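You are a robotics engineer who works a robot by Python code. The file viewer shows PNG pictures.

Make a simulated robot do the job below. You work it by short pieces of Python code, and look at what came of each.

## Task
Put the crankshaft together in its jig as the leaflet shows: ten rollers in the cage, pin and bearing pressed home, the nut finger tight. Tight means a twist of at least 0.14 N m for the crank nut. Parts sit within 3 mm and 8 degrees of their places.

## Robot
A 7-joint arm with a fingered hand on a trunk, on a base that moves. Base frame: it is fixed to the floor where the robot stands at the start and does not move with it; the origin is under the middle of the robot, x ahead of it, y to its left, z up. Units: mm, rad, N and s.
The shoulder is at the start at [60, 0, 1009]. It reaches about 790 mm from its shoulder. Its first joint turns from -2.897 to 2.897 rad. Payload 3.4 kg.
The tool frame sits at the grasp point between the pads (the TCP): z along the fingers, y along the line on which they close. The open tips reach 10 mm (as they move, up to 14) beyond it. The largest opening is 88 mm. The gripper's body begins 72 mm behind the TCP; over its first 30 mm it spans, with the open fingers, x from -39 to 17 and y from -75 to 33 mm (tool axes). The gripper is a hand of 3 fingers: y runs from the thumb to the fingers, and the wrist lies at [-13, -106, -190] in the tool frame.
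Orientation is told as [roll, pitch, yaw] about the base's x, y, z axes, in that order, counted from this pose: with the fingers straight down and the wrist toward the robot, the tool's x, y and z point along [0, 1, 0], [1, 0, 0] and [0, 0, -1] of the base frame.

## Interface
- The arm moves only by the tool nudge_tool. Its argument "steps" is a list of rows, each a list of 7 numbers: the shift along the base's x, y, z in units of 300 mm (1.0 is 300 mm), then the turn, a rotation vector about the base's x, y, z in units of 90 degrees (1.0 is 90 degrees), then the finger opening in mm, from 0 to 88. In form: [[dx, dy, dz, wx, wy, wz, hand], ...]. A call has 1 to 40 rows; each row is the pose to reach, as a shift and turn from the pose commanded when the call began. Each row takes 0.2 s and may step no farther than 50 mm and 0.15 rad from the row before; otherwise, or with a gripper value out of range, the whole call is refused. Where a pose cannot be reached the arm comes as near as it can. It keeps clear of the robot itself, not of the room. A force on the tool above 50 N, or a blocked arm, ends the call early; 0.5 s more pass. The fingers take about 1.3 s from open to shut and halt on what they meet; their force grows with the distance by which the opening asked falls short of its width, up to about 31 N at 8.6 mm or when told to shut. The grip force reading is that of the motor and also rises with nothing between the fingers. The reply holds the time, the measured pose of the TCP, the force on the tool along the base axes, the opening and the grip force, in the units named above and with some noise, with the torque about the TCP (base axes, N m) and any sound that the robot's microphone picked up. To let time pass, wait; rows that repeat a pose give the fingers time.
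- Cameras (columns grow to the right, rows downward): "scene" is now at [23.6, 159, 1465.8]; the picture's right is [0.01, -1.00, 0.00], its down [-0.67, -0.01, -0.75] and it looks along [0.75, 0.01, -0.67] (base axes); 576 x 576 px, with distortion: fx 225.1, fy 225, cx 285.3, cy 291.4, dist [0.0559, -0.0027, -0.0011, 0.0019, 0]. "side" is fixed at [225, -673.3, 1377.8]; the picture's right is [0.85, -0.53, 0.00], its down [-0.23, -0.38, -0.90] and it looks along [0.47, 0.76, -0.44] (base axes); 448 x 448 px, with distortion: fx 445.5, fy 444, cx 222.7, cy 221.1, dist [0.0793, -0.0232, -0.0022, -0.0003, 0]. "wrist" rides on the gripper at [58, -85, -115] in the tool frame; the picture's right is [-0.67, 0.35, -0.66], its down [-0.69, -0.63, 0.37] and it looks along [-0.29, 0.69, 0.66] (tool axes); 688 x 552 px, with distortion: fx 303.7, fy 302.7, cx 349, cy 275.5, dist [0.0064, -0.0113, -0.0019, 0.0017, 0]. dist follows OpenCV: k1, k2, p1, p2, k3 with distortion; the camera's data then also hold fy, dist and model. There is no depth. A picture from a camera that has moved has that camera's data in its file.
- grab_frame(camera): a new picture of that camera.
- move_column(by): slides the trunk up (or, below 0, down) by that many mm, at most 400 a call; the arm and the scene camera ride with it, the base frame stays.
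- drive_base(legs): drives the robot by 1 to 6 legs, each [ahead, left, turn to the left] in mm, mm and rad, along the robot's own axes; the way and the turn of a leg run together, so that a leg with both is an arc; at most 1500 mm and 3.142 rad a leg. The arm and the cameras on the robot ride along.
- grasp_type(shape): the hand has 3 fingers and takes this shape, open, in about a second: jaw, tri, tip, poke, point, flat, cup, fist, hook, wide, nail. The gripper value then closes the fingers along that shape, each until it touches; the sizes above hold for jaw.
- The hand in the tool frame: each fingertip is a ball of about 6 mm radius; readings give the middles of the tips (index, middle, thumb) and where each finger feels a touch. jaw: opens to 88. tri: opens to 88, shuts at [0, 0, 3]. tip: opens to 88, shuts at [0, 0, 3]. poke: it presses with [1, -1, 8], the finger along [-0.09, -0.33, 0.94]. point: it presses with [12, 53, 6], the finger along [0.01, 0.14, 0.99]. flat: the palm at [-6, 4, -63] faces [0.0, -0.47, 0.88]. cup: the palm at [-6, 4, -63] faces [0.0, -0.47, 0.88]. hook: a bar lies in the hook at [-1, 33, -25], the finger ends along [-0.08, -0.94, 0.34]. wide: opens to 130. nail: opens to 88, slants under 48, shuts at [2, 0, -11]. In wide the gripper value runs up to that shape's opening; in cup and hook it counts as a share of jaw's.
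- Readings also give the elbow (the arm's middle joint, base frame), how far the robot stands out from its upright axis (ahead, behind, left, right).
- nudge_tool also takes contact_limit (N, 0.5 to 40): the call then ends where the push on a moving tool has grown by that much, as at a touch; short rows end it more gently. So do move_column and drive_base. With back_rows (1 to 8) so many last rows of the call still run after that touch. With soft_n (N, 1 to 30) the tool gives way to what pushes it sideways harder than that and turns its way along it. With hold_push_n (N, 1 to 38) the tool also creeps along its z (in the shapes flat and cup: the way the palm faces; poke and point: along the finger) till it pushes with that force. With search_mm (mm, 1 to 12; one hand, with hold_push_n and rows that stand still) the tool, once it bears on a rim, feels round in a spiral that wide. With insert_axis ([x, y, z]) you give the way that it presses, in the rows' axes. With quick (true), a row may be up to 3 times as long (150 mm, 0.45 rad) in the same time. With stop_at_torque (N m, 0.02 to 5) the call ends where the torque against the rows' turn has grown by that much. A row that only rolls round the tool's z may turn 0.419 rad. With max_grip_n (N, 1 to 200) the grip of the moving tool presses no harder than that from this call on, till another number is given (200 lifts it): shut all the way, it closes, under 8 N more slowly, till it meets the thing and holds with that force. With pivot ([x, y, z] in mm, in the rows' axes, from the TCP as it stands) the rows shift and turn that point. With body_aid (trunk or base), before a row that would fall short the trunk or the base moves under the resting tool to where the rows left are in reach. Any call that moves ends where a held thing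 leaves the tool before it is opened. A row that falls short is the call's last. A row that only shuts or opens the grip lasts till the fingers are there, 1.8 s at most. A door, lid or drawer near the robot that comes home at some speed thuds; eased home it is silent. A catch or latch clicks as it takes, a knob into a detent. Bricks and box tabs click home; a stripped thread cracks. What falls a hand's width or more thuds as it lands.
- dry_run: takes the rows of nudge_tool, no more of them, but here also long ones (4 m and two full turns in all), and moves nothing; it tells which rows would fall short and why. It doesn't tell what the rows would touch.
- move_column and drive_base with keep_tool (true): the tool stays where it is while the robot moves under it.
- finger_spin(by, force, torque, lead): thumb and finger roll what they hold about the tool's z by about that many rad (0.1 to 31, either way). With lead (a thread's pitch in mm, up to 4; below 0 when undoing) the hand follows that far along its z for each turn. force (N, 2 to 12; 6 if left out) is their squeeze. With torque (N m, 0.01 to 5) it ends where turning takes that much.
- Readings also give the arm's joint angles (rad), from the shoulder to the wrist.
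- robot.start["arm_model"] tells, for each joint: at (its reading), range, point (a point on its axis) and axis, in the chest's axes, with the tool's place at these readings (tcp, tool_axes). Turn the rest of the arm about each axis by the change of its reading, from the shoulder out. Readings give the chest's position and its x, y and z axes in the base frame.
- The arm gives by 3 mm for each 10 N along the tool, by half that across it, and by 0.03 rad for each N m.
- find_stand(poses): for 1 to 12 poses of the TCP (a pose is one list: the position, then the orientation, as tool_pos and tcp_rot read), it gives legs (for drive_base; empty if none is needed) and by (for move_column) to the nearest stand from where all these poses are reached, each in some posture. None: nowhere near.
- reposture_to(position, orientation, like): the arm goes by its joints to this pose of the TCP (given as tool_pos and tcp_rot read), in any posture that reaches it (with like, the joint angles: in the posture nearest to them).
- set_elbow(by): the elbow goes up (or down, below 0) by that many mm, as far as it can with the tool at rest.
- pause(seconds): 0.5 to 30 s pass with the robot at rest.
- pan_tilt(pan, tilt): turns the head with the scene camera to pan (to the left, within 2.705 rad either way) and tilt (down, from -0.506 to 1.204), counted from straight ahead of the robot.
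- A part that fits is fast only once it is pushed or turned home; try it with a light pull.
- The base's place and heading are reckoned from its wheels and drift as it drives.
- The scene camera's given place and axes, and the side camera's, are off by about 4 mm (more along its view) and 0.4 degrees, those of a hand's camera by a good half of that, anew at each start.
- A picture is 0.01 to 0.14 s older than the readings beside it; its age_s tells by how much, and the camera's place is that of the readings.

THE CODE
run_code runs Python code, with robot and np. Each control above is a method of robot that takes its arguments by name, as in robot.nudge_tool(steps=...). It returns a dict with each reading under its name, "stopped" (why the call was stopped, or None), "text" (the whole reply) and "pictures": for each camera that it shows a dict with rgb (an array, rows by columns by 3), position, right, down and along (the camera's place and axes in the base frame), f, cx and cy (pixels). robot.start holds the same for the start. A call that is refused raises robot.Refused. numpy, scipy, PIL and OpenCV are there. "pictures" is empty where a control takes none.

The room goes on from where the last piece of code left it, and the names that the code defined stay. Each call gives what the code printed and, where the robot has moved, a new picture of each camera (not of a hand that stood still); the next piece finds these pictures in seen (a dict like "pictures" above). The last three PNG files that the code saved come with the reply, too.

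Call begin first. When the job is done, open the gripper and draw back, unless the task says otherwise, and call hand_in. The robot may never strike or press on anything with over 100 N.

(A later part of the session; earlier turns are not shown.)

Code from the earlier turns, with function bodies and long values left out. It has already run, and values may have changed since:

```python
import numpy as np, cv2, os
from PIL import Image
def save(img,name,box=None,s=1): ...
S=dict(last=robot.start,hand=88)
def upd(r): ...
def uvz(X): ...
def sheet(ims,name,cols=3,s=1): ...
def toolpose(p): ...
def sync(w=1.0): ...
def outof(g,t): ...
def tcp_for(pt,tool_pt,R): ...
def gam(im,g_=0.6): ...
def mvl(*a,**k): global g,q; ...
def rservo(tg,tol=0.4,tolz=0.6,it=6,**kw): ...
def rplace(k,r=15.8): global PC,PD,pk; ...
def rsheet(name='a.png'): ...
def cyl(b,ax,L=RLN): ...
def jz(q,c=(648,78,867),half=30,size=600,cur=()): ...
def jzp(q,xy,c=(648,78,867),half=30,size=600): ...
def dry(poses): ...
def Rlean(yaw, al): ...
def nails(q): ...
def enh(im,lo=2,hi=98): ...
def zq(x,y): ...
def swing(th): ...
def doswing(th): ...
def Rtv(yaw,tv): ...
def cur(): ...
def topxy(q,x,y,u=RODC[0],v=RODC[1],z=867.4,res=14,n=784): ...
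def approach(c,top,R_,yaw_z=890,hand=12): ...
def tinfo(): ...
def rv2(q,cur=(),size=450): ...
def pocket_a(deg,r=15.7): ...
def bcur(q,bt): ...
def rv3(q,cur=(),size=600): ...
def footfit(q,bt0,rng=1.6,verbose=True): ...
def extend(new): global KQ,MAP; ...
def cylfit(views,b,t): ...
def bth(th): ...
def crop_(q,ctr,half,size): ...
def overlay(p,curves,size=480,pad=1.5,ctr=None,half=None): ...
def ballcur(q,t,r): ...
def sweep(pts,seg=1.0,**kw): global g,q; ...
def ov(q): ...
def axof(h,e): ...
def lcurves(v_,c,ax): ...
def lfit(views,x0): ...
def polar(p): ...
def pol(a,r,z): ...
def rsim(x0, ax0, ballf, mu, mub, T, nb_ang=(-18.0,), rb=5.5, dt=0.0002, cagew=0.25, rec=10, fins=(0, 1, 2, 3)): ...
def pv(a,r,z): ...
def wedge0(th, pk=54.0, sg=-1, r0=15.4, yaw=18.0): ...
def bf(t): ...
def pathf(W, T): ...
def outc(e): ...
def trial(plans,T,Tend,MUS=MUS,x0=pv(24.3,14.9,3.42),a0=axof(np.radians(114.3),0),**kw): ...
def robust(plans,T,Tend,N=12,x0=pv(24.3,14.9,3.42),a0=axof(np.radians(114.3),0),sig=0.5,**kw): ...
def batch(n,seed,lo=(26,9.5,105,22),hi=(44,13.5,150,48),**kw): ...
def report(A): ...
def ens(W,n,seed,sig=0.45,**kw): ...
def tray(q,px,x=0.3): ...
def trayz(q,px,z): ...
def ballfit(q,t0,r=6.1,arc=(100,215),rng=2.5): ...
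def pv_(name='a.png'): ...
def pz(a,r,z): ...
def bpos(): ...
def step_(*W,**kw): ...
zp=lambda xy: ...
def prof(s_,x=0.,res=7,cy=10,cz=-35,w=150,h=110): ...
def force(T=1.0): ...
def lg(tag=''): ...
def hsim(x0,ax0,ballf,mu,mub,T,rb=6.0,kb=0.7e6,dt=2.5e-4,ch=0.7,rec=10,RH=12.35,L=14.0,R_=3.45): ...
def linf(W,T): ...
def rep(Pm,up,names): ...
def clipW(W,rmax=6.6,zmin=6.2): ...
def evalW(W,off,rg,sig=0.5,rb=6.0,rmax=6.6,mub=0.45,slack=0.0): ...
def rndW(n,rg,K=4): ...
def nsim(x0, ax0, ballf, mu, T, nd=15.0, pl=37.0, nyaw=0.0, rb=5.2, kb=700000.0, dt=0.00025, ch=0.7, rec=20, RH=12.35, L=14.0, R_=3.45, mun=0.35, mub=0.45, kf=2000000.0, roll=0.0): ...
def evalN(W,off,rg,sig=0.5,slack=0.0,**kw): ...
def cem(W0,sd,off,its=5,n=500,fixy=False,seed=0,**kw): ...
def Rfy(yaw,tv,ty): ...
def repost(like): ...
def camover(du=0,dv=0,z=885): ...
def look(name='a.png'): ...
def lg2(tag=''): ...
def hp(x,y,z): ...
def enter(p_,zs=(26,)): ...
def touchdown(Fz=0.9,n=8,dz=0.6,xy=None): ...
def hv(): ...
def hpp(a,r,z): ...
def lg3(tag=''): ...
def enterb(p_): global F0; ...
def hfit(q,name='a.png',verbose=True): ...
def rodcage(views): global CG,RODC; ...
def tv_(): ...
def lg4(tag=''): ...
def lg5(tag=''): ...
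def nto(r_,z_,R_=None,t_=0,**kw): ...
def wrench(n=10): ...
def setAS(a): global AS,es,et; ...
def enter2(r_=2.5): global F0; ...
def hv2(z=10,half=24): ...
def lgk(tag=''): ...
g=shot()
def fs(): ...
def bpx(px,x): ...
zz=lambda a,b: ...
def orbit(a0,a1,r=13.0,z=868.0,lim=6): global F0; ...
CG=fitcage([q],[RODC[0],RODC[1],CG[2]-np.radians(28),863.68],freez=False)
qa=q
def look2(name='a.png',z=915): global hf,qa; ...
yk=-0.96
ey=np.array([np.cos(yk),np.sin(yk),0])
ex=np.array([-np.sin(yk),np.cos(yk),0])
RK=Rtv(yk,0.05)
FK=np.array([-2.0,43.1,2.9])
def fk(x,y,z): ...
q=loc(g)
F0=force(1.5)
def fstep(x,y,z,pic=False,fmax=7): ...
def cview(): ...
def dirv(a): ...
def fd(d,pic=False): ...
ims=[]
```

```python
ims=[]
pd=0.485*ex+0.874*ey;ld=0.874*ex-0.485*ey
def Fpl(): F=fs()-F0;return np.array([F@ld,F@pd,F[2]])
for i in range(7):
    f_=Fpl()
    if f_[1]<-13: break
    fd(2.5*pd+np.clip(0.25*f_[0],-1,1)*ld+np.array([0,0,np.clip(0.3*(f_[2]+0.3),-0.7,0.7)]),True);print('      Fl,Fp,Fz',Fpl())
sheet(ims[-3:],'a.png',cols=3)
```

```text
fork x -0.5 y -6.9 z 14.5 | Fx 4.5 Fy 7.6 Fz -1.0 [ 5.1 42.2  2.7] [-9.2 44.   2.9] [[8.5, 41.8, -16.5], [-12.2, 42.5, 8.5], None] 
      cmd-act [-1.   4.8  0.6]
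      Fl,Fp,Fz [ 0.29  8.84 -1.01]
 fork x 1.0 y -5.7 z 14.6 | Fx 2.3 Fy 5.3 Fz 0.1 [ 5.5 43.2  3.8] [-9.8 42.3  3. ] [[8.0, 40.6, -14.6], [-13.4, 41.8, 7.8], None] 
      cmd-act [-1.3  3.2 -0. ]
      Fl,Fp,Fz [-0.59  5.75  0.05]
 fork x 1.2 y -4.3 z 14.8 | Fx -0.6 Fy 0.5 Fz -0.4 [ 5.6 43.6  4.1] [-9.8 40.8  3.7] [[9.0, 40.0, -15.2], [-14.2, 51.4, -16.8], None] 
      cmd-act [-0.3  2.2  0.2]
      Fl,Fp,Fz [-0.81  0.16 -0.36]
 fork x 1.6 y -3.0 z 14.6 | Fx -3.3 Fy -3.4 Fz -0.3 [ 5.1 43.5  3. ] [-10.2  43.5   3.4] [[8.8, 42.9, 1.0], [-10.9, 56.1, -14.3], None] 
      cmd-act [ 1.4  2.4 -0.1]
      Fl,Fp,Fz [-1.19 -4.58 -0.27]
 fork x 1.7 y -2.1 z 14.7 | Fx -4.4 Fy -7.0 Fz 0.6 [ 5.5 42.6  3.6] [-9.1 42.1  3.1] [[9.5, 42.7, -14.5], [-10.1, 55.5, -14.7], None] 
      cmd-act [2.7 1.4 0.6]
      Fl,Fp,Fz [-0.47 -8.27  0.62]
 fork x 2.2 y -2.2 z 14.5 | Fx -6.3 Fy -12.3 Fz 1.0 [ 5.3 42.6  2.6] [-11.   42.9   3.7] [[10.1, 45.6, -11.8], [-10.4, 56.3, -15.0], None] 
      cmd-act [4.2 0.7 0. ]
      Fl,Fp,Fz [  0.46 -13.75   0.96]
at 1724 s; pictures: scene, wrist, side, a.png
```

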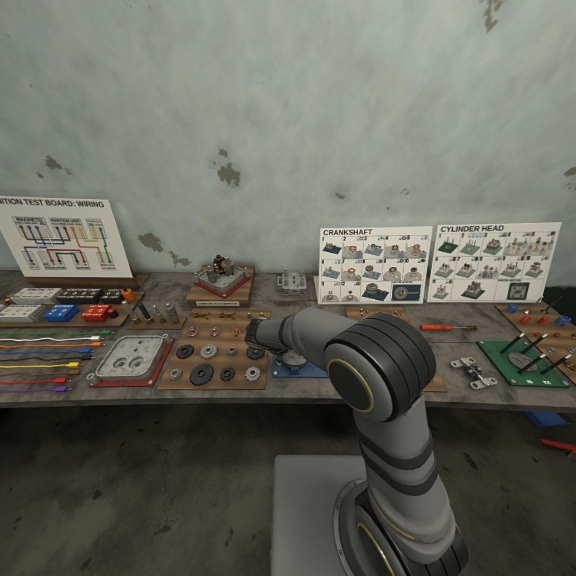

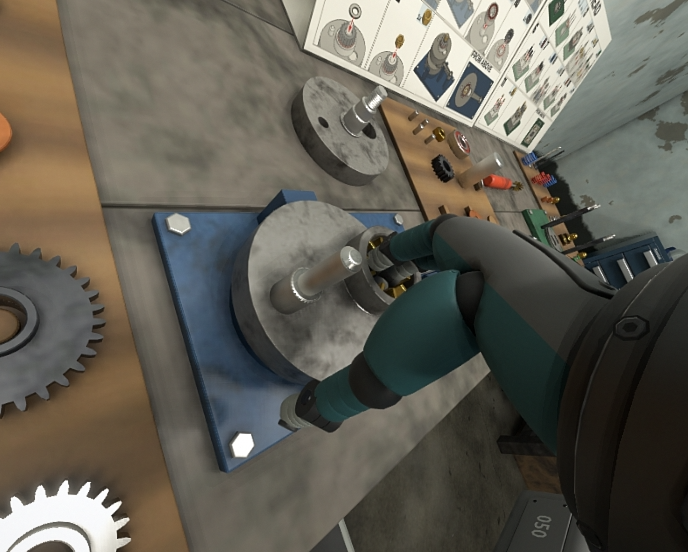

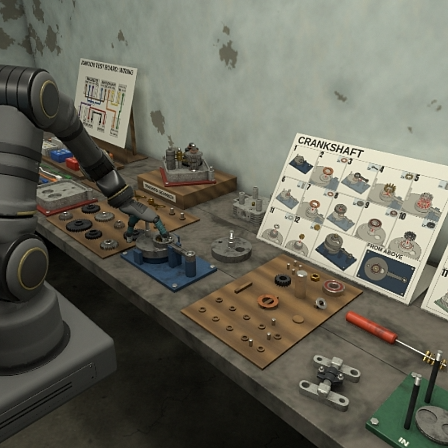

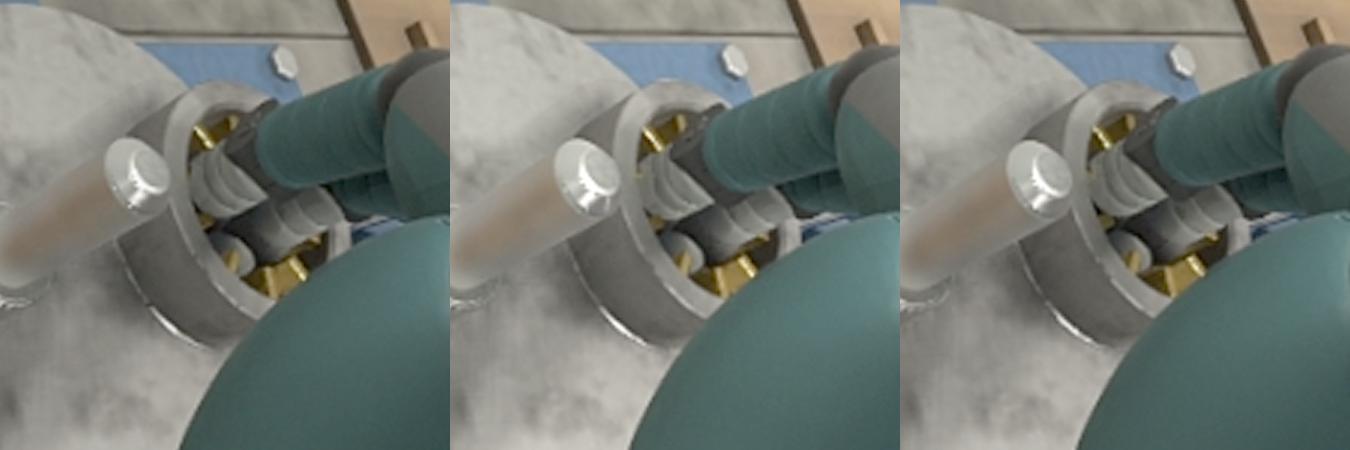

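```python
ims=[]
def relax(n=5,dz=0):
    for i in range(n):
        f_=Fpl()
        if np.hypot(*f_[:2])<1.2 and i>0: break
        fd(np.clip(0.4*f_[0],-2,2)*ld+np.clip(0.5*f_[1],-3,3)*pd+np.array([0,0,dz]))
relax();ims.append(cview())
for i in range(3):
    fd(np.array([0,0,1.2]),True)
sheet(ims,'a.png',cols=2)
```

```text
fork x 1.3 y -3.3 z 14.3 | Fx -5.3 Fy -8.4 Fz 0.1 [ 4.6 43.2  3.2] [-8.6 44.2  3.2] [[11.7, 46.4, -12.0], [-8.7, 56.8, -16.0], None] 
      cmd-act [ 3.6  1.2 -0.6]
 fork x 1.2 y -3.6 z 14.3 | Fx -1.6 Fy -3.0 Fz -0.0 [ 5.2 44.1  2.7] [-8.5 44.7  2.8] [[10.3, 44.9, -14.1], [-11.3, 55.2, -10.2], None] 
      cmd-act [1.5 2.3 1.3]
 fork x 0.1 y -4.5 z 14.8 | Fx -0.3 Fy 0.5 Fz -0.1 [ 5.2 43.3  3.6] [-9.7 43.   4.6] [[8.3, 41.1, 2.2], [-13.5, 52.4, -14.3], None] 
      cmd-act [ 1.4  3.1 -0.3]
 fork x 0.5 y -4.5 z 16.3 | Fx -0.6 Fy 0.4 Fz -0.3 [ 5.5 43.2  4.2] [-9.6 42.7  3.5] [[8.3, 36.7, -12.8], None, None] 
      cmd-act [ 0.1  3.4 -1.1]
 fork x 0.2 y -3.9 z 17.1 | Fx -0.4 Fy 0.2 Fz -0.1 [ 5.5 43.2  4.2] [-9.6 42.7  3.5] [[9.9, 41.1, 2.5], None, None] 
      cmd-act [-0.1  3.3  1.1]
 fork x 0.3 y -4.7 z 19.0 | Fx -0.6 Fy 0.7 Fz -0.5 [ 5.5 43.2  4.2] [-9.6 42.7  3.5] [[9.2, 41.4, 3.3], None, None] 
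      cmd-act [ 0.3  2.9 -1. ]
at 1733 s; pictures: scene, wrist, side, a.png
```

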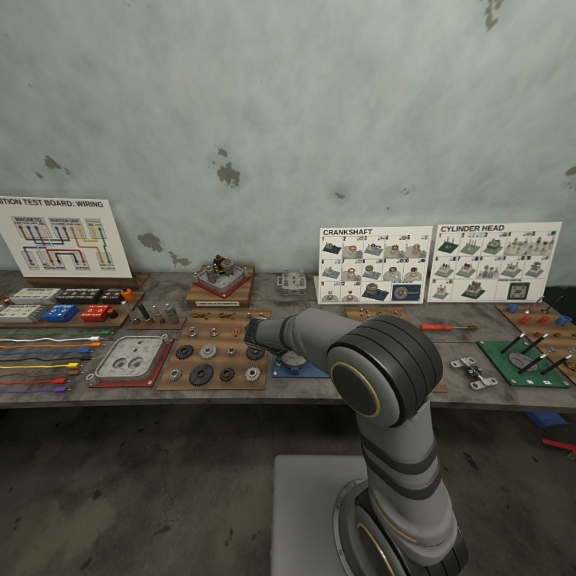

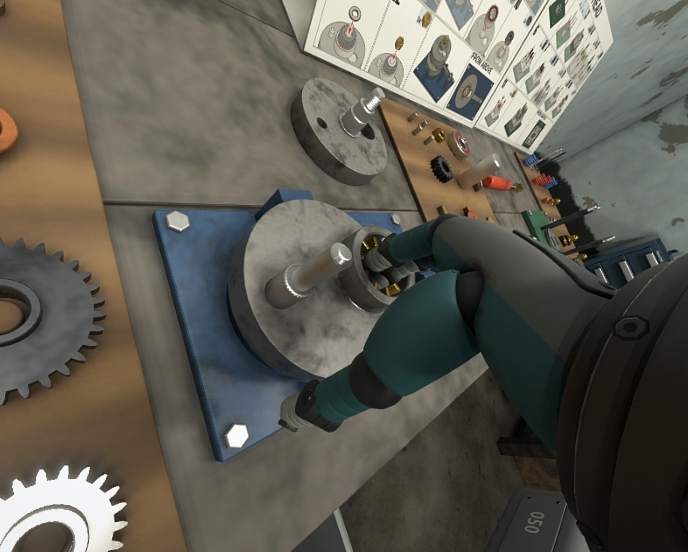

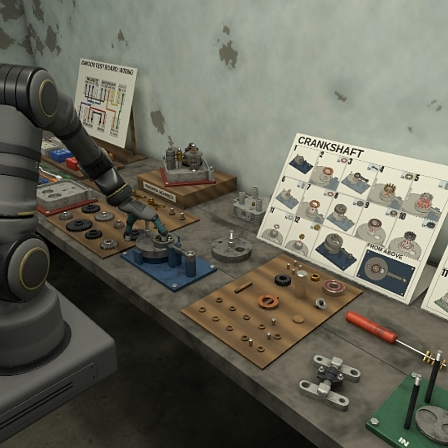

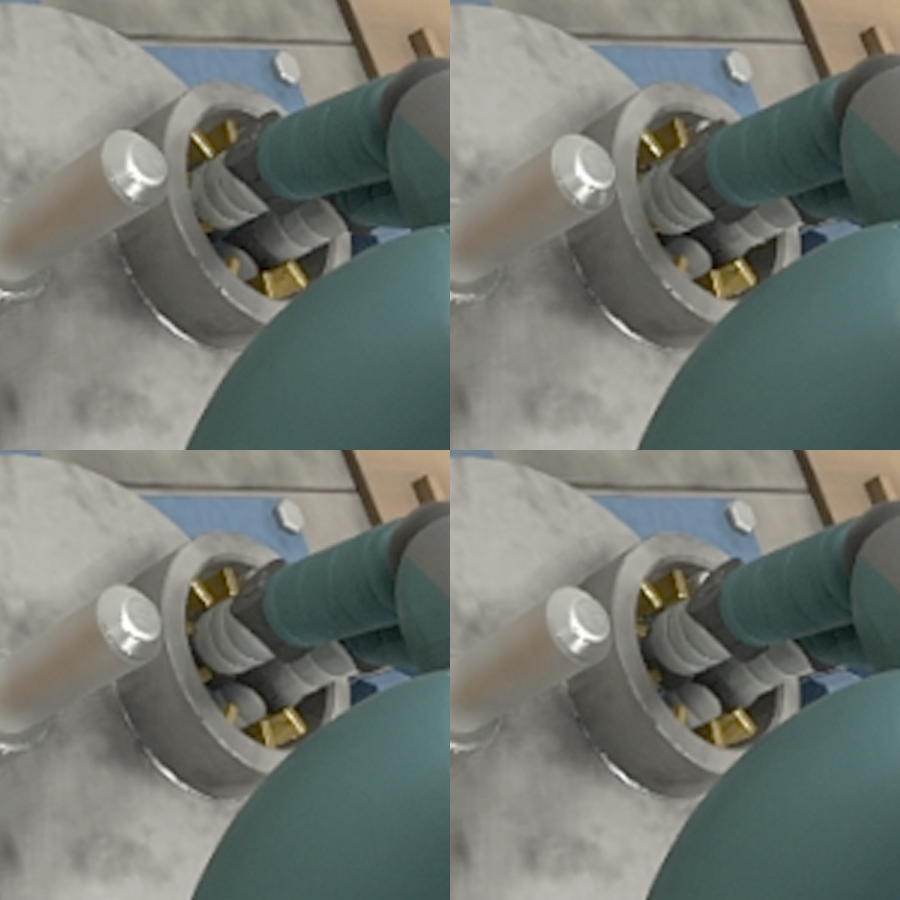

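```python
ims=[];sync()
def fz(z,x=None,y=None,pic=False):
    p_=outof(q,FK)-hp(0,0,0);F=fs()-F0
    x=p_@ex+np.clip(0.25*F@ex,-0.6,0.6) if x is None else x;y=p_@ey+np.clip(0.25*F@ey,-0.6,0.6) if y is None else y
    fstep(x,y,z)
    if pic: ims.append(cview())
    return fs()-F0
for z in (17,15,13.5,12):
    F=fz(z,x=0.3,y=-4.4,pic=z<14)
    if F[2]>4: break
for z in (13.5,15,17):
    F=fz(z,x=0.3,y=-4.4,pic=z>14)
sheet(ims,'a.png',cols=2)
```

```text
fork x 0.6 y -3.8 z 17.5 | Fx -0.5 Fy 0.3 Fz 0.6 [ 4.5 41.7  2.8] [-9.9 42.8  4.3] [[9.6, 40.8, 2.8], [-13.5, 51.7, -12.4], None] 
 fork x -0.2 y -4.5 z 14.1 | Fx -0.9 Fy 0.1 Fz 1.1 [ 4.7 43.   2.6] [-8.9 42.6  3.5] [[10.0, 40.6, 0.1], [-13.2, 52.4, -14.9], None] 
 fork x 0.3 y -4.5 z 13.3 | Fx -1.6 Fy 0.3 Fz 1.4 [ 5.5 43.9  3. ] [-8.9 42.6  3.5] [[10.3, 40.2, -15.4], [-13.0, 53.3, -14.9], None] 
 fork x 0.7 y -4.5 z 12.6 | Fx -1.6 Fy 0.9 Fz 1.2 [ 4.9 42.6  3.4] [-8.9 42.6  3.5] [[7.9, 40.2, 0.5], [-11.5, 52.4, -8.6], None] 
 fork x 0.5 y -3.9 z 12.5 | Fx -1.8 Fy 0.6 Fz 1.1 [ 5.1 41.9  2.9] [-8.6 41.6  3.3] [[9.3, 40.8, 0.1], [-11.4, 52.3, -8.8], None] 
 fork x -0.1 y -4.7 z 14.6 | Fx -1.4 Fy 0.8 Fz -0.6 [ 5.3 42.5  3.1] [-9.1 42.5  3.3] [[9.5, 41.5, -0.1], [-12.4, 52.2, -14.9], None] 
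 fork x 0.0 y -4.4 z 18.0 | Fx -1.3 Fy 0.7 Fz -0.5 [ 4.3 42.6  3.6] [-9.1 42.5  3.3] [[9.6, 40.8, 2.8], [-13.5, 51.9, -11.5], None]
at 1742 s; pictures: scene, wrist, side, a.png
```

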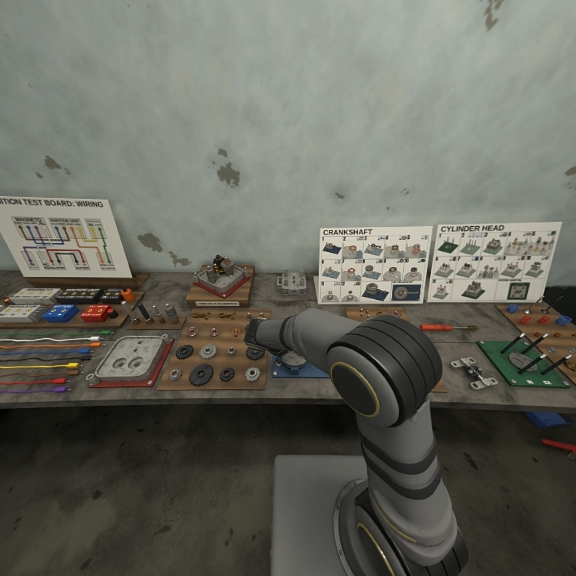

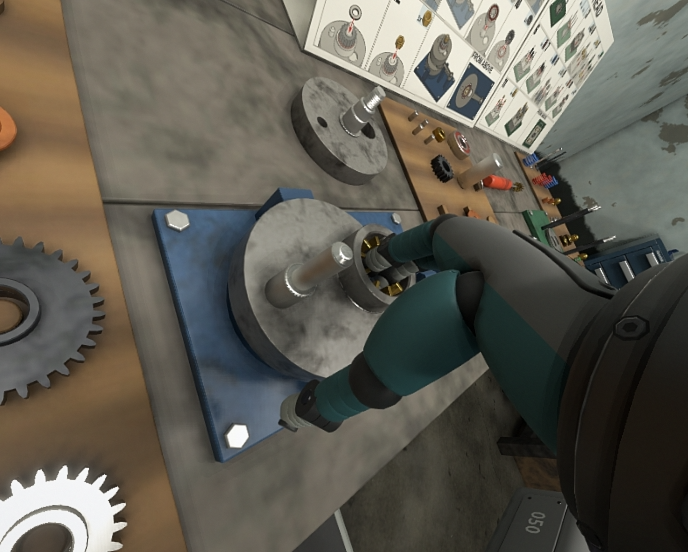

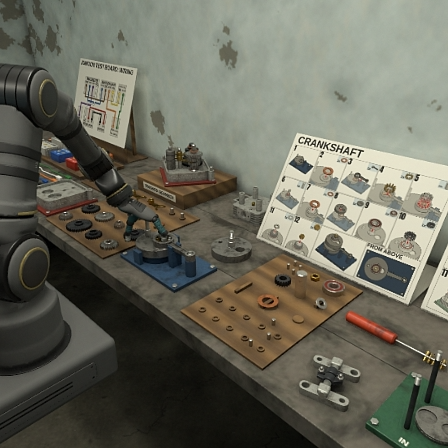

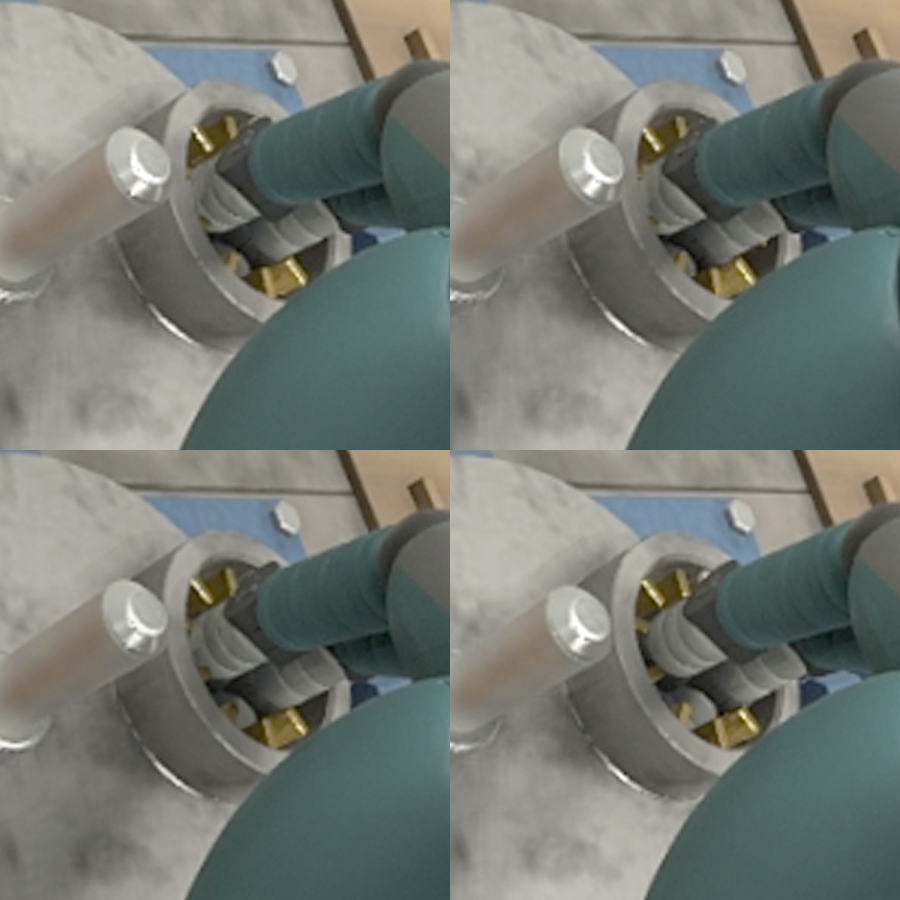

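```python
ims=[]
for z in (15,12.5,11,9.7,8.5):
    F=fz(z,x=0.0,y=-4.4,pic=z<10)
    if F[2]>5: break
sheet(ims,'a.png',cols=2) if ims else None
```

```text
fork x 0.2 y -4.1 z 15.6 | Fx -1.0 Fy 0.2 Fz 0.8 [ 5.1 43.   4. ] [-8.3 43.5  4.2] [[9.0, 40.4, 1.1], [-12.5, 52.5, -12.2], None] 
 fork x 0.3 y -4.6 z 12.6 | Fx -1.1 Fy 0.8 Fz 2.0 [ 4.9 42.4  3.6] [-9.8 43.1  3.2] [[9.1, 40.4, -0.9], [-12.7, 53.5, -11.8], None] 
 fork x 0.6 y -4.7 z 12.2 | Fx -1.6 Fy 0.3 Fz 2.9 [ 4.7 43.8  2.8] [-9.8 43.1  3.2] [[8.3, 42.3, -0.9], [-12.4, 52.8, -9.0], None] 
 fork x 0.1 y -4.7 z 11.6 | Fx 0.0 Fy -0.9 Fz 7.3 [ 4.7 43.8  2.8] [-9.8 43.1  3.2] [[4.6, 46.6, 6.2], [-11.7, 53.8, -11.3], None]
at 1748 s; pictures: scene, wrist, side, a.png
```

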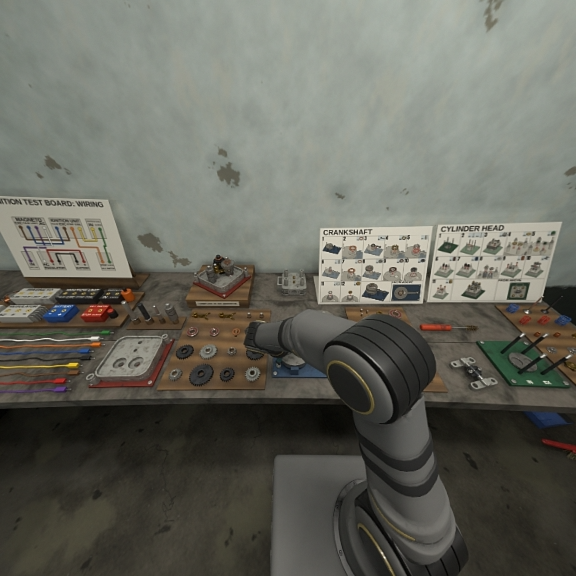

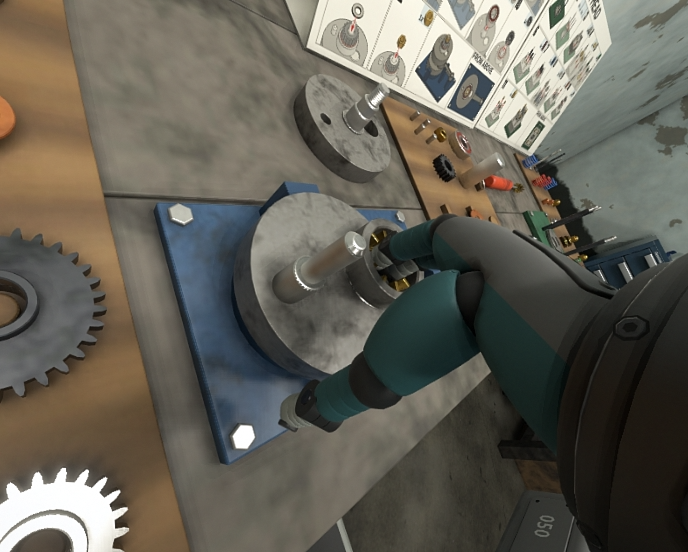

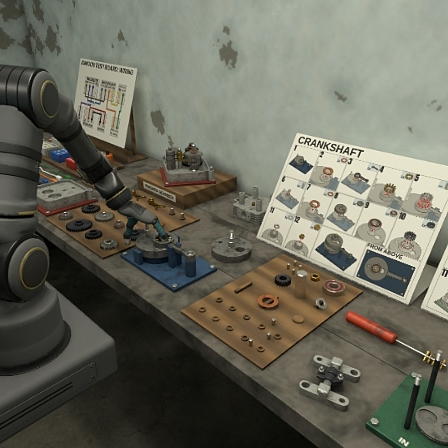

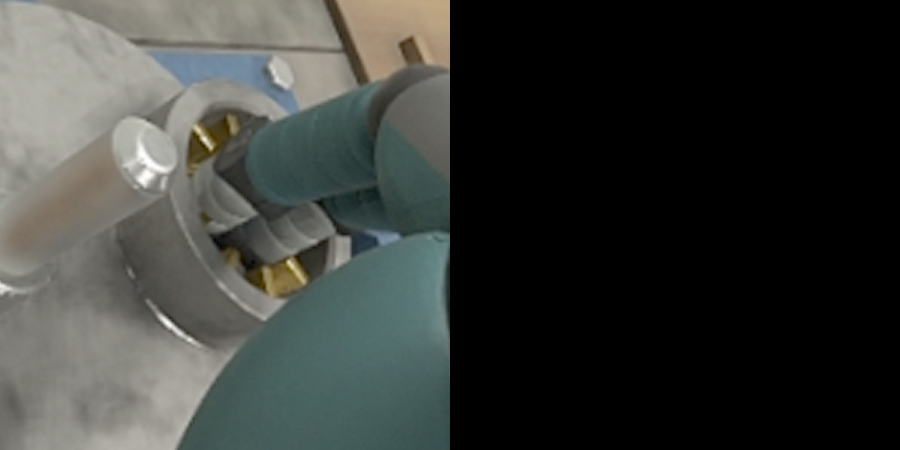

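```python
def wr2(n=14):
    W=[];T=[]
    for i in range(n):
        r=upd(robot.pause(seconds=0.5));W.append(np.r_[r['mean force'],r['ft_torque']]);T.append(r.get('touch'))
    return np.mean(W,0),T
W1,T1=wr2();print(W1);[print(t) for t in T1[:8]]
ims=[]
fz(14,x=0.1,y=-4.5);fz(14,x=0.1,y=-4.5,pic=True)
W0,T0=wr2();print(W0);[print(t) for t in T0[:4]]
tR=toolpose(q)[1];dF=tR.T@(W1-W0)[:3];dT=tR.T@(W1-W0)[3:]*1000;print(dF,dT,'x',-dT[1]/dF[2],'y',dT[0]/dF[2])
```

```text
[ 0.32  0.81  7.   -0.21 -0.25  0.03]
[[3.6, 47.1, 6.5], [-13.5, 53.0, -10.8], None]
[[4.1, 46.0, 6.2], [-13.7, 52.9, -13.0], None]
[[3.5, 46.2, 7.0], [-11.8, 52.8, -10.4], None]
[[4.3, 45.4, 7.1], [-11.9, 53.2, -10.8], None]
[[3.9, 46.0, 6.9], [-12.2, 53.7, -10.5], None]
[[4.2, 45.9, 6.6], [-11.8, 53.3, -10.9], None]
[[4.6, 45.8, 6.1], [-12.7, 52.8, -10.7], None]
[[4.6, 46.4, 6.4], [-11.9, 53.8, -10.0], None]
 fork x -0.5 y -4.9 z 11.4 | Fx 0.9 Fy 0.0 Fz 2.1 [ 4.6 43.7  4.2] [-9.3 43.   3.1] [[5.2, 42.5, 4.0], [-12.3, 52.8, -12.0], None] 
 fork x 0.1 y -4.3 z 12.7 | Fx -0.3 Fy -0.5 Fz -0.7 [ 4.8 41.5  3.2] [-9.7 42.9  3.1] [[8.9, 40.4, -1.9], [-11.9, 52.8, -14.2], None] 
[-0.12 -0.4  -0.07  0.01  0.   -0.04]
[[9.6, 38.5, -16.1], [-11.5, 53.3, -10.7], None]
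[[10.5, 41.3, -1.4], [-11.3, 53.0, -15.9], None]
[[10.1, 40.3, -2.1], [-12.1, 52.7, -13.5], None]
[[9.3, 40.8, -1.8], [-12.1, 52.5, -14.5], None]
[ 1.17 -0.85 -7.05] [-331.      9.49  -63.93] x 1.3472429122158127 y 46.97767611029885
at 1767 s; pictures: scene, wrist, side
```

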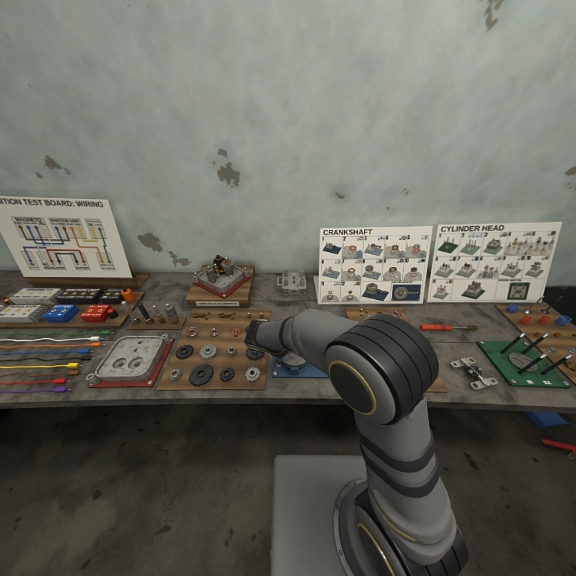

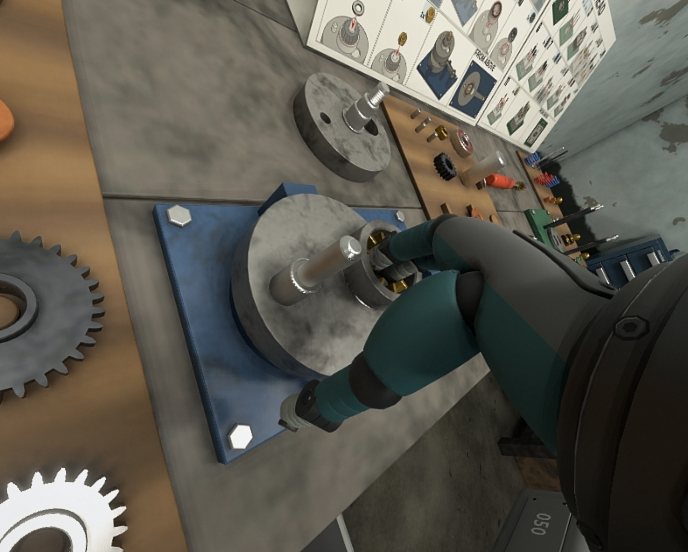

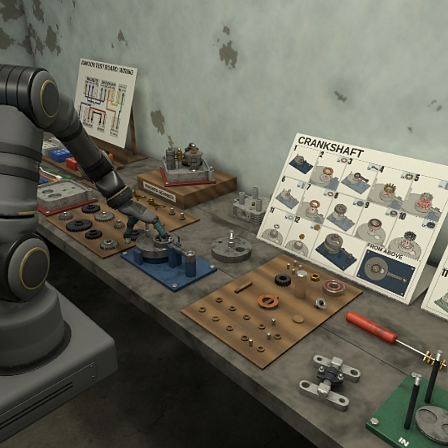

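```python
ims=[]
fz(14.5,x=0.1,y=-4.4)
PV=np.array([-2,47,-14.]);tau=0.05
def tiltto(t,ty=0):
    global RK
    c=outof(q,PV);RK=Rfy(yk,t,ty)
    mvl(d=tcp_for(c,PV,RK)-uvz(toolpose(q)[0]),R=RK,astep=0.015,hold=4);lgk('tilt')
    tR=toolpose(q)[1];print('   tau %.3f ty %.3f'%(-np.arcsin(tR[2,1]),-np.arcsin(tR[2,0])))
tiltto(0.0);ims.append(cview());tiltto(-0.06);ims.append(cview())
print('thumb',outof(q,(0.5,-43.4,2)))
sheet(ims,'a.png',cols=2)
```

```text
fork x -0.5 y -4.3 z 14.5 | Fx -0.2 Fy 0.1 Fz -0.2 [ 4.  42.4  3. ] [-9.3 42.6  3. ] [[8.8, 40.3, -0.6], [-12.3, 52.1, -12.3], None] 
tilt fork x -0.1 y -3.5 z 14.4 | Fx -0.2 Fy 0.4 Fz -0.1 [ 4.2 42.6  3.4] [-9.3 42.6  3. ] [[9.8, 40.9, -2.0], [-12.4, 52.7, -14.2], None] 
   tau 0.007 ty 0.001
tilt fork x -0.3 y -1.6 z 13.8 | Fx 0.4 Fy -0.4 Fz 0.1 [ 5.3 42.5  4.3] [-9.3 42.6  3. ] [[10.5, 39.4, -16.2], [-12.1, 52.0, -10.3], None] 
   tau -0.058 ty 0.005
thumb [585.69 142.35 840.47]
at 1772 s; pictures: scene, wrist, side, a.png
```

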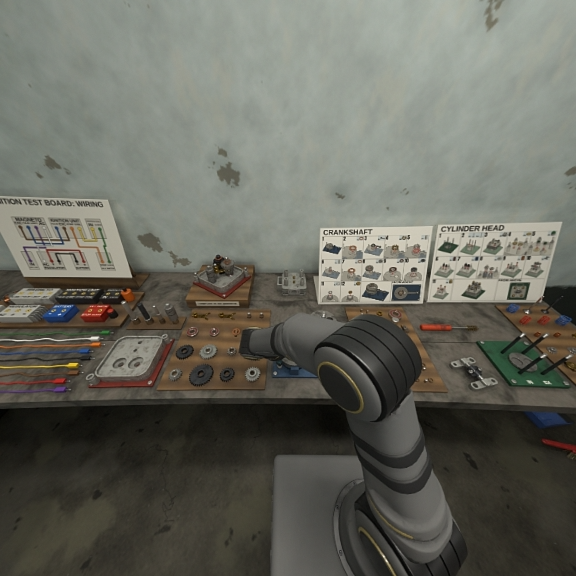

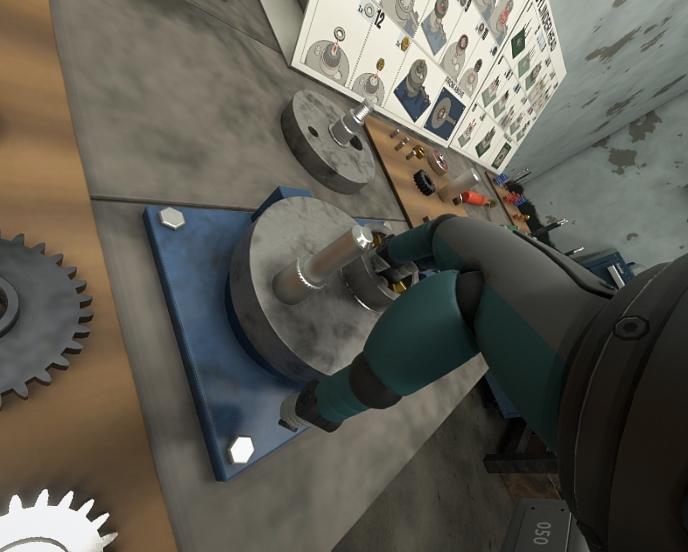

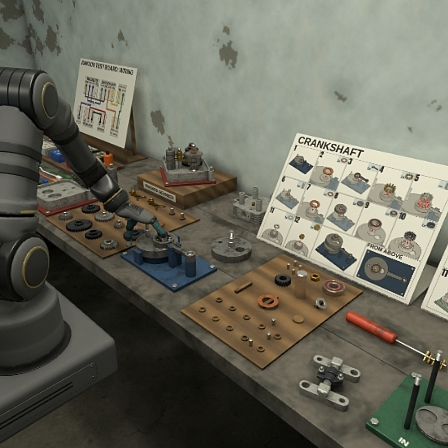

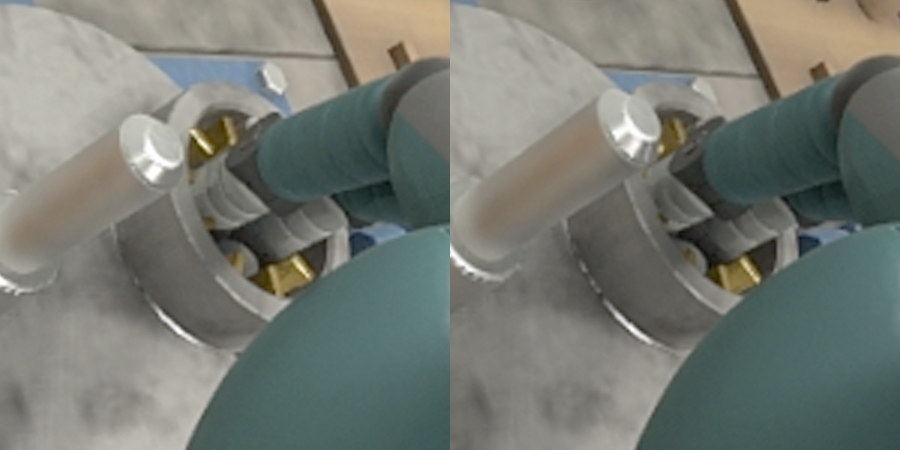

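```python
ims=[]
def fx(x,y,z,n=3,tol=0.45,fmax=9):
    for i in range(n):
        ok=fstep(x,y,z,fmax=fmax);p_=outof(q,FK)-hp(0,0,0)
        if not ok or (abs(p_@ex-x)<tol and abs(p_[2]-z)<tol): break
    return ok
fx(1.6,-1.8,13.5)
for z in (12,11,10.2):
    fstep(1.6,-1.8,z)
    if (fs()-F0)[2]>3.5: break
save(cview(),'a.png')
```

```text
fork x 1.2 y -2.2 z 13.5 | Fx -1.4 Fy -0.1 Fz 0.2 [ 4.7 42.5  3.7] [-9.5 42.9  2.6] [[10.4, 40.9, -17.4], [-12.7, 51.5, -9.8], None] 
 fork x 1.2 y -1.5 z 12.8 | Fx -2.4 Fy -1.5 Fz 2.4 [ 4.7 42.5  3.7] [-8.2 43.4  3.8] [[9.5, 39.8, -17.6], [-11.1, 53.4, -7.4], None] 
 fork x 1.3 y -2.0 z 12.2 | Fx -2.9 Fy -1.3 Fz 4.1 [ 4.7 42.5  3.7] [-8.2 43.4  3.8] [[10.6, 40.9, -19.1], [-11.3, 52.7, -7.2], None]
at 1776 s; pictures: scene, wrist, side, a.png
```

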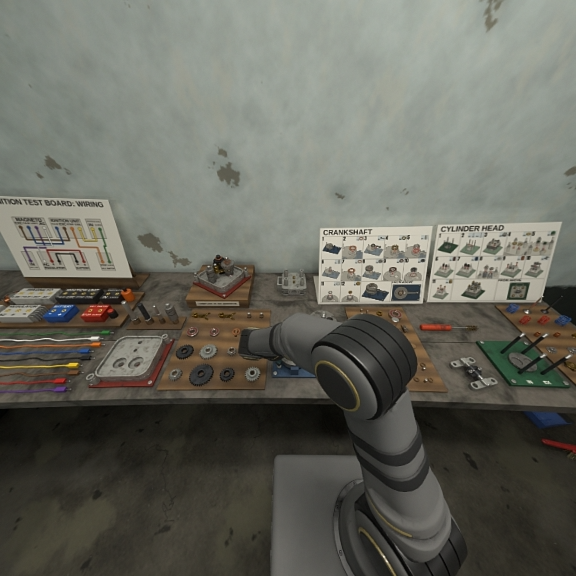

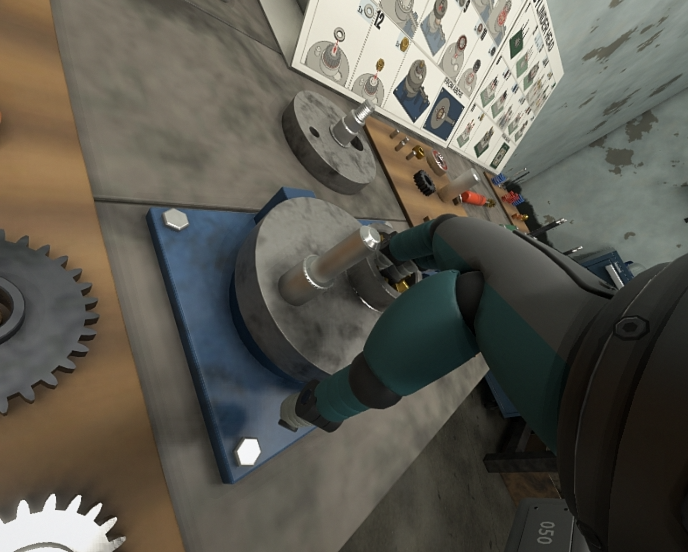

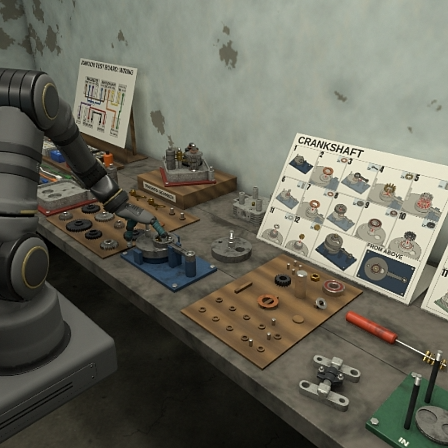

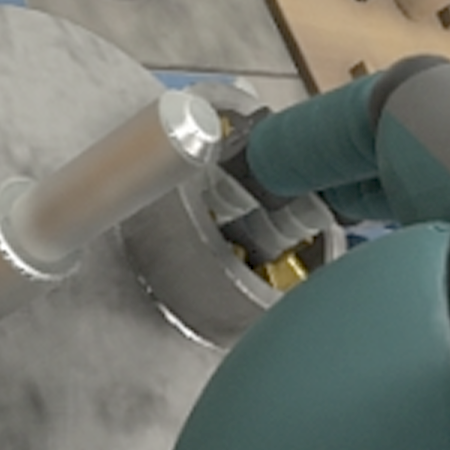

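```python
ims=[]
fx(0.2,-1.8,14.5);tiltto(0.0);tiltto(0.05)
for (x,y,z) in [(0,-4.3,17),(0,-4,20),(0,-3.5,23),(0,-2.5,27),(0,-2,31),(0,-2,36),(0,-2,42)]:
    fstep(x,y,z)
    if z in (20,27,42): ims.append(cview())
sheet(ims,'b.png',cols=3)
look2();rodcage([qa])
```

```text
fork x 1.0 y -1.6 z 12.7 | Fx -2.5 Fy -0.4 Fz 2.3 [ 4.5 43.1  3.5] [-8.7 42.1  3.3] [[10.5, 39.9, -18.2], [-12.2, 53.0, -6.3], None] 
 fork x 0.5 y -1.9 z 14.4 | Fx -1.3 Fy -0.1 Fz -0.6 [ 5.6 42.7  2.9] [-10.6  42.8   3.4] [[10.1, 40.3, -15.8], [-13.4, 51.9, -9.7], None] 
tilt fork x 0.9 y -2.6 z 14.0 | Fx -1.8 Fy -0.4 Fz 0.5 [ 5.3 44.4  3.4] [-9.1 43.6  4.1] [[9.8, 39.2, -16.1], [-10.7, 54.1, -9.2], None] 
   tau 0.000 ty -0.000
tilt fork x 0.7 y -3.5 z 14.5 | Fx -1.9 Fy 0.6 Fz 0.1 [ 4.6 43.1  2.8] [-8.7 43.6  2.7] [[8.9, 40.5, -1.1], [-8.1, 56.9, -14.9], None] 
   tau 0.050 ty 0.003
 fork x 0.1 y -3.7 z 16.7 | Fx -1.0 Fy 0.7 Fz -1.1 [ 4.6 43.1  2.8] [-8.7 43.6  2.7] [[10.1, 41.4, 1.4], [-11.0, 52.6, -11.6], None] 
 fork x -0.2 y -4.2 z 19.9 | Fx -0.4 Fy 0.6 Fz -0.5 [ 4.6 43.1  2.8] [-8.9 43.   4.3] [[8.4, 39.8, 2.8], None, None] 
 fork x 0.7 y -3.7 z 24.1 | Fx -0.0 Fy 0.1 Fz 0.1 [ 5.4 42.8  2.7] [-9.2 43.   2.4] None 
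 fork x 0.1 y -2.2 z 27.2 | Fx 0.0 Fy 0.4 Fz 0.8 [ 5.4 42.8  2.7] [-9.2 43.   2.4] None 
 fork x -0.6 y -2.2 z 30.4 | Fx 0.7 Fy 0.2 Fz -0.1 [ 5.4 42.8  2.7] [-9.2 43.   2.4] None 
 fork x 0.5 y -2.1 z 36.5 | Fx -0.3 Fy 0.0 Fz -0.1 [ 5.4 42.8  2.7] [-9.2 43.   2.4] None 
 fork x -0.4 y -2.6 z 41.7 | Fx 0.3 Fy -0.2 Fz 0.3 [ 5.4 42.8  2.7] [-9.2 43.   2.4] None 
c [3.8 1.7] ang 24 r 4.2 head 303 along 0.7 off 4.1 len 12.4 wid 1.5
rod [634.11  68.55 867.4 ] cage [633.57  68.76] -16.9
at 1797 s; pictures: scene, wrist, side, b.png, a.png
```

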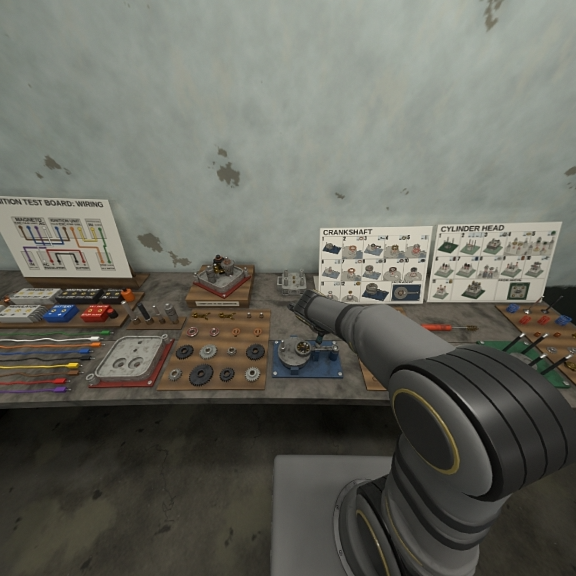

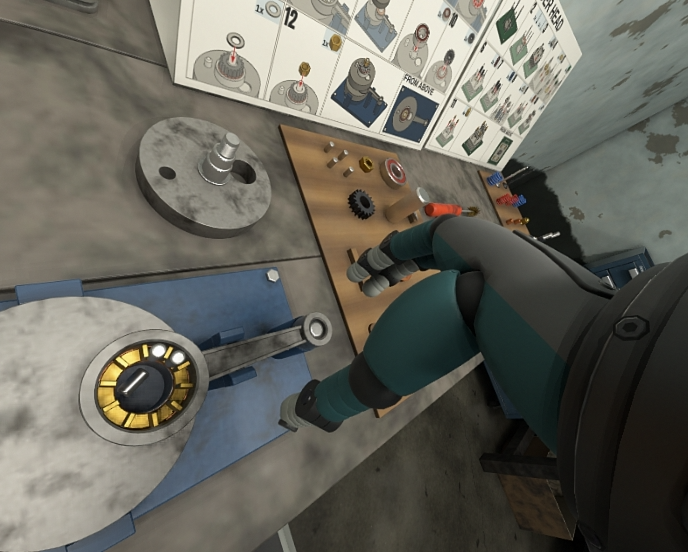

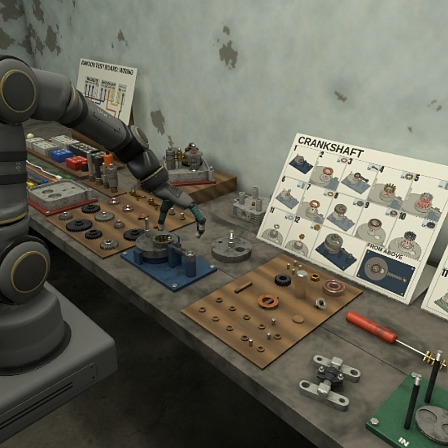

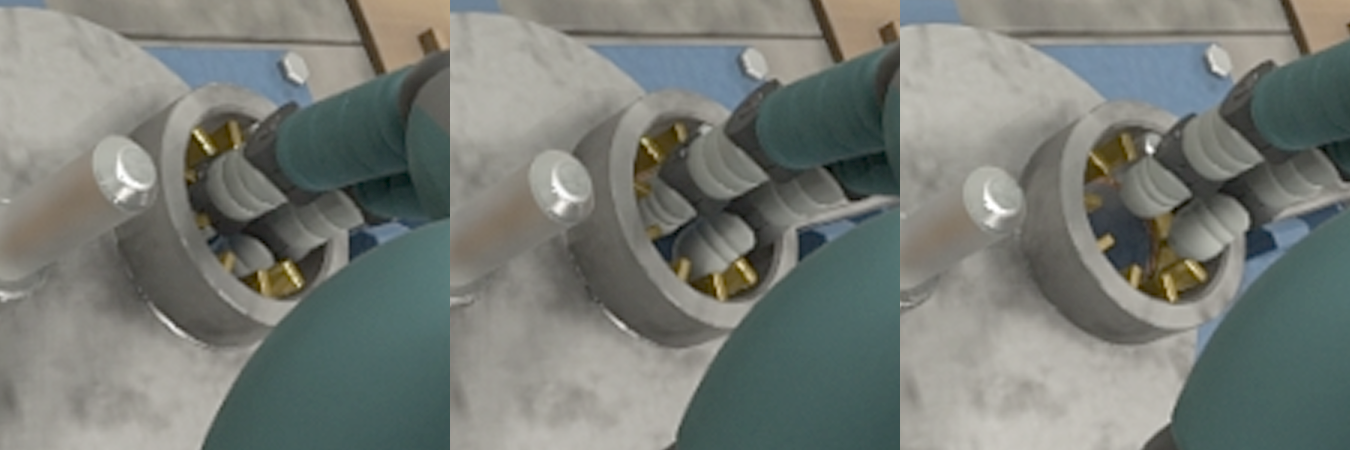

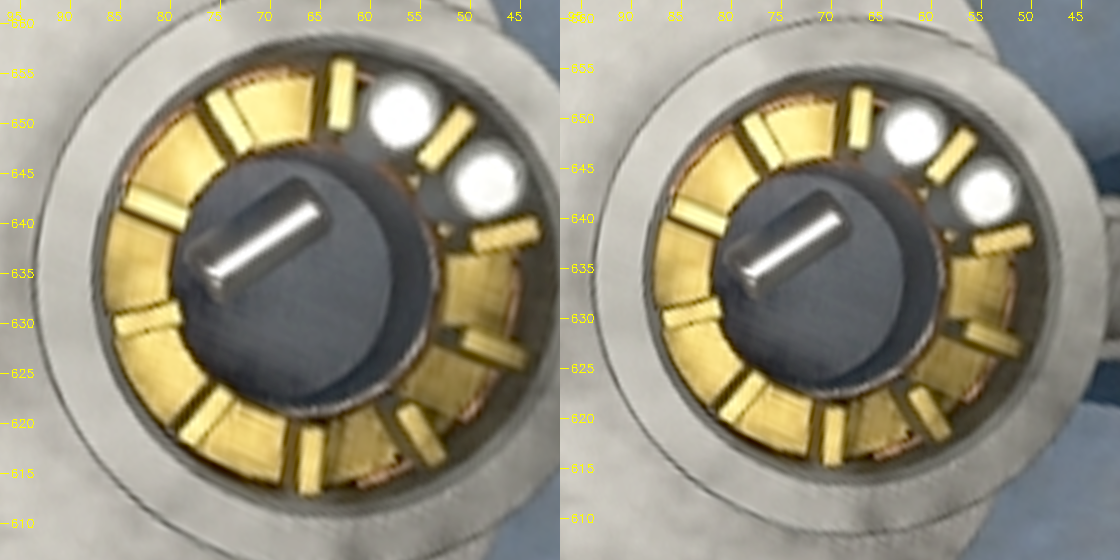

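```python
CG[2]=np.radians(-7);rodcage([qa])
mvl(d=(0,0,30))
FI={}
ims=[]
for o in (88,74,60,45,30,15):
    mvl(hand=o,hold=6);FI[o]=(q,np.array(S['last']['fingertips']));print(o,S['last']['fingertips'])
    ims.append(np.array(Image.fromarray(gam(q['rgb'][200:380,300:480].copy(),0.6)).resize((540,540),Image.LANCZOS)))
sheet(ims,'a.png',cols=3)
```

```text
rod [634.11  68.55 867.4 ] cage [634.09  68.48] -4.7
88 [[4.7, 48.2, 2.9], [-9.0, 50.7, 2.9], [0.2, -50.6, 1.5]]
74 [[5.3, 42.9, 3.1], [-8.8, 42.9, 2.4], [-0.2, -44.8, 1.7]]
60 [[4.7, 36.2, 4.0], [-9.1, 36.1, 2.8], [0.7, -37.0, 1.8]]
45 [[4.4, 29.5, 4.3], [-9.1, 28.9, 2.5], [0.5, -28.8, 2.4]]
30 [[4.7, 20.0, 4.4], [-9.2, 20.8, 3.8], [-0.2, -21.0, 2.0]]
15 [[4.4, 13.6, 2.7], [-9.1, 13.1, 3.0], [-0.7, -13.6, 1.4]]
at 1817 s; pictures: scene, wrist, side, a.png
```

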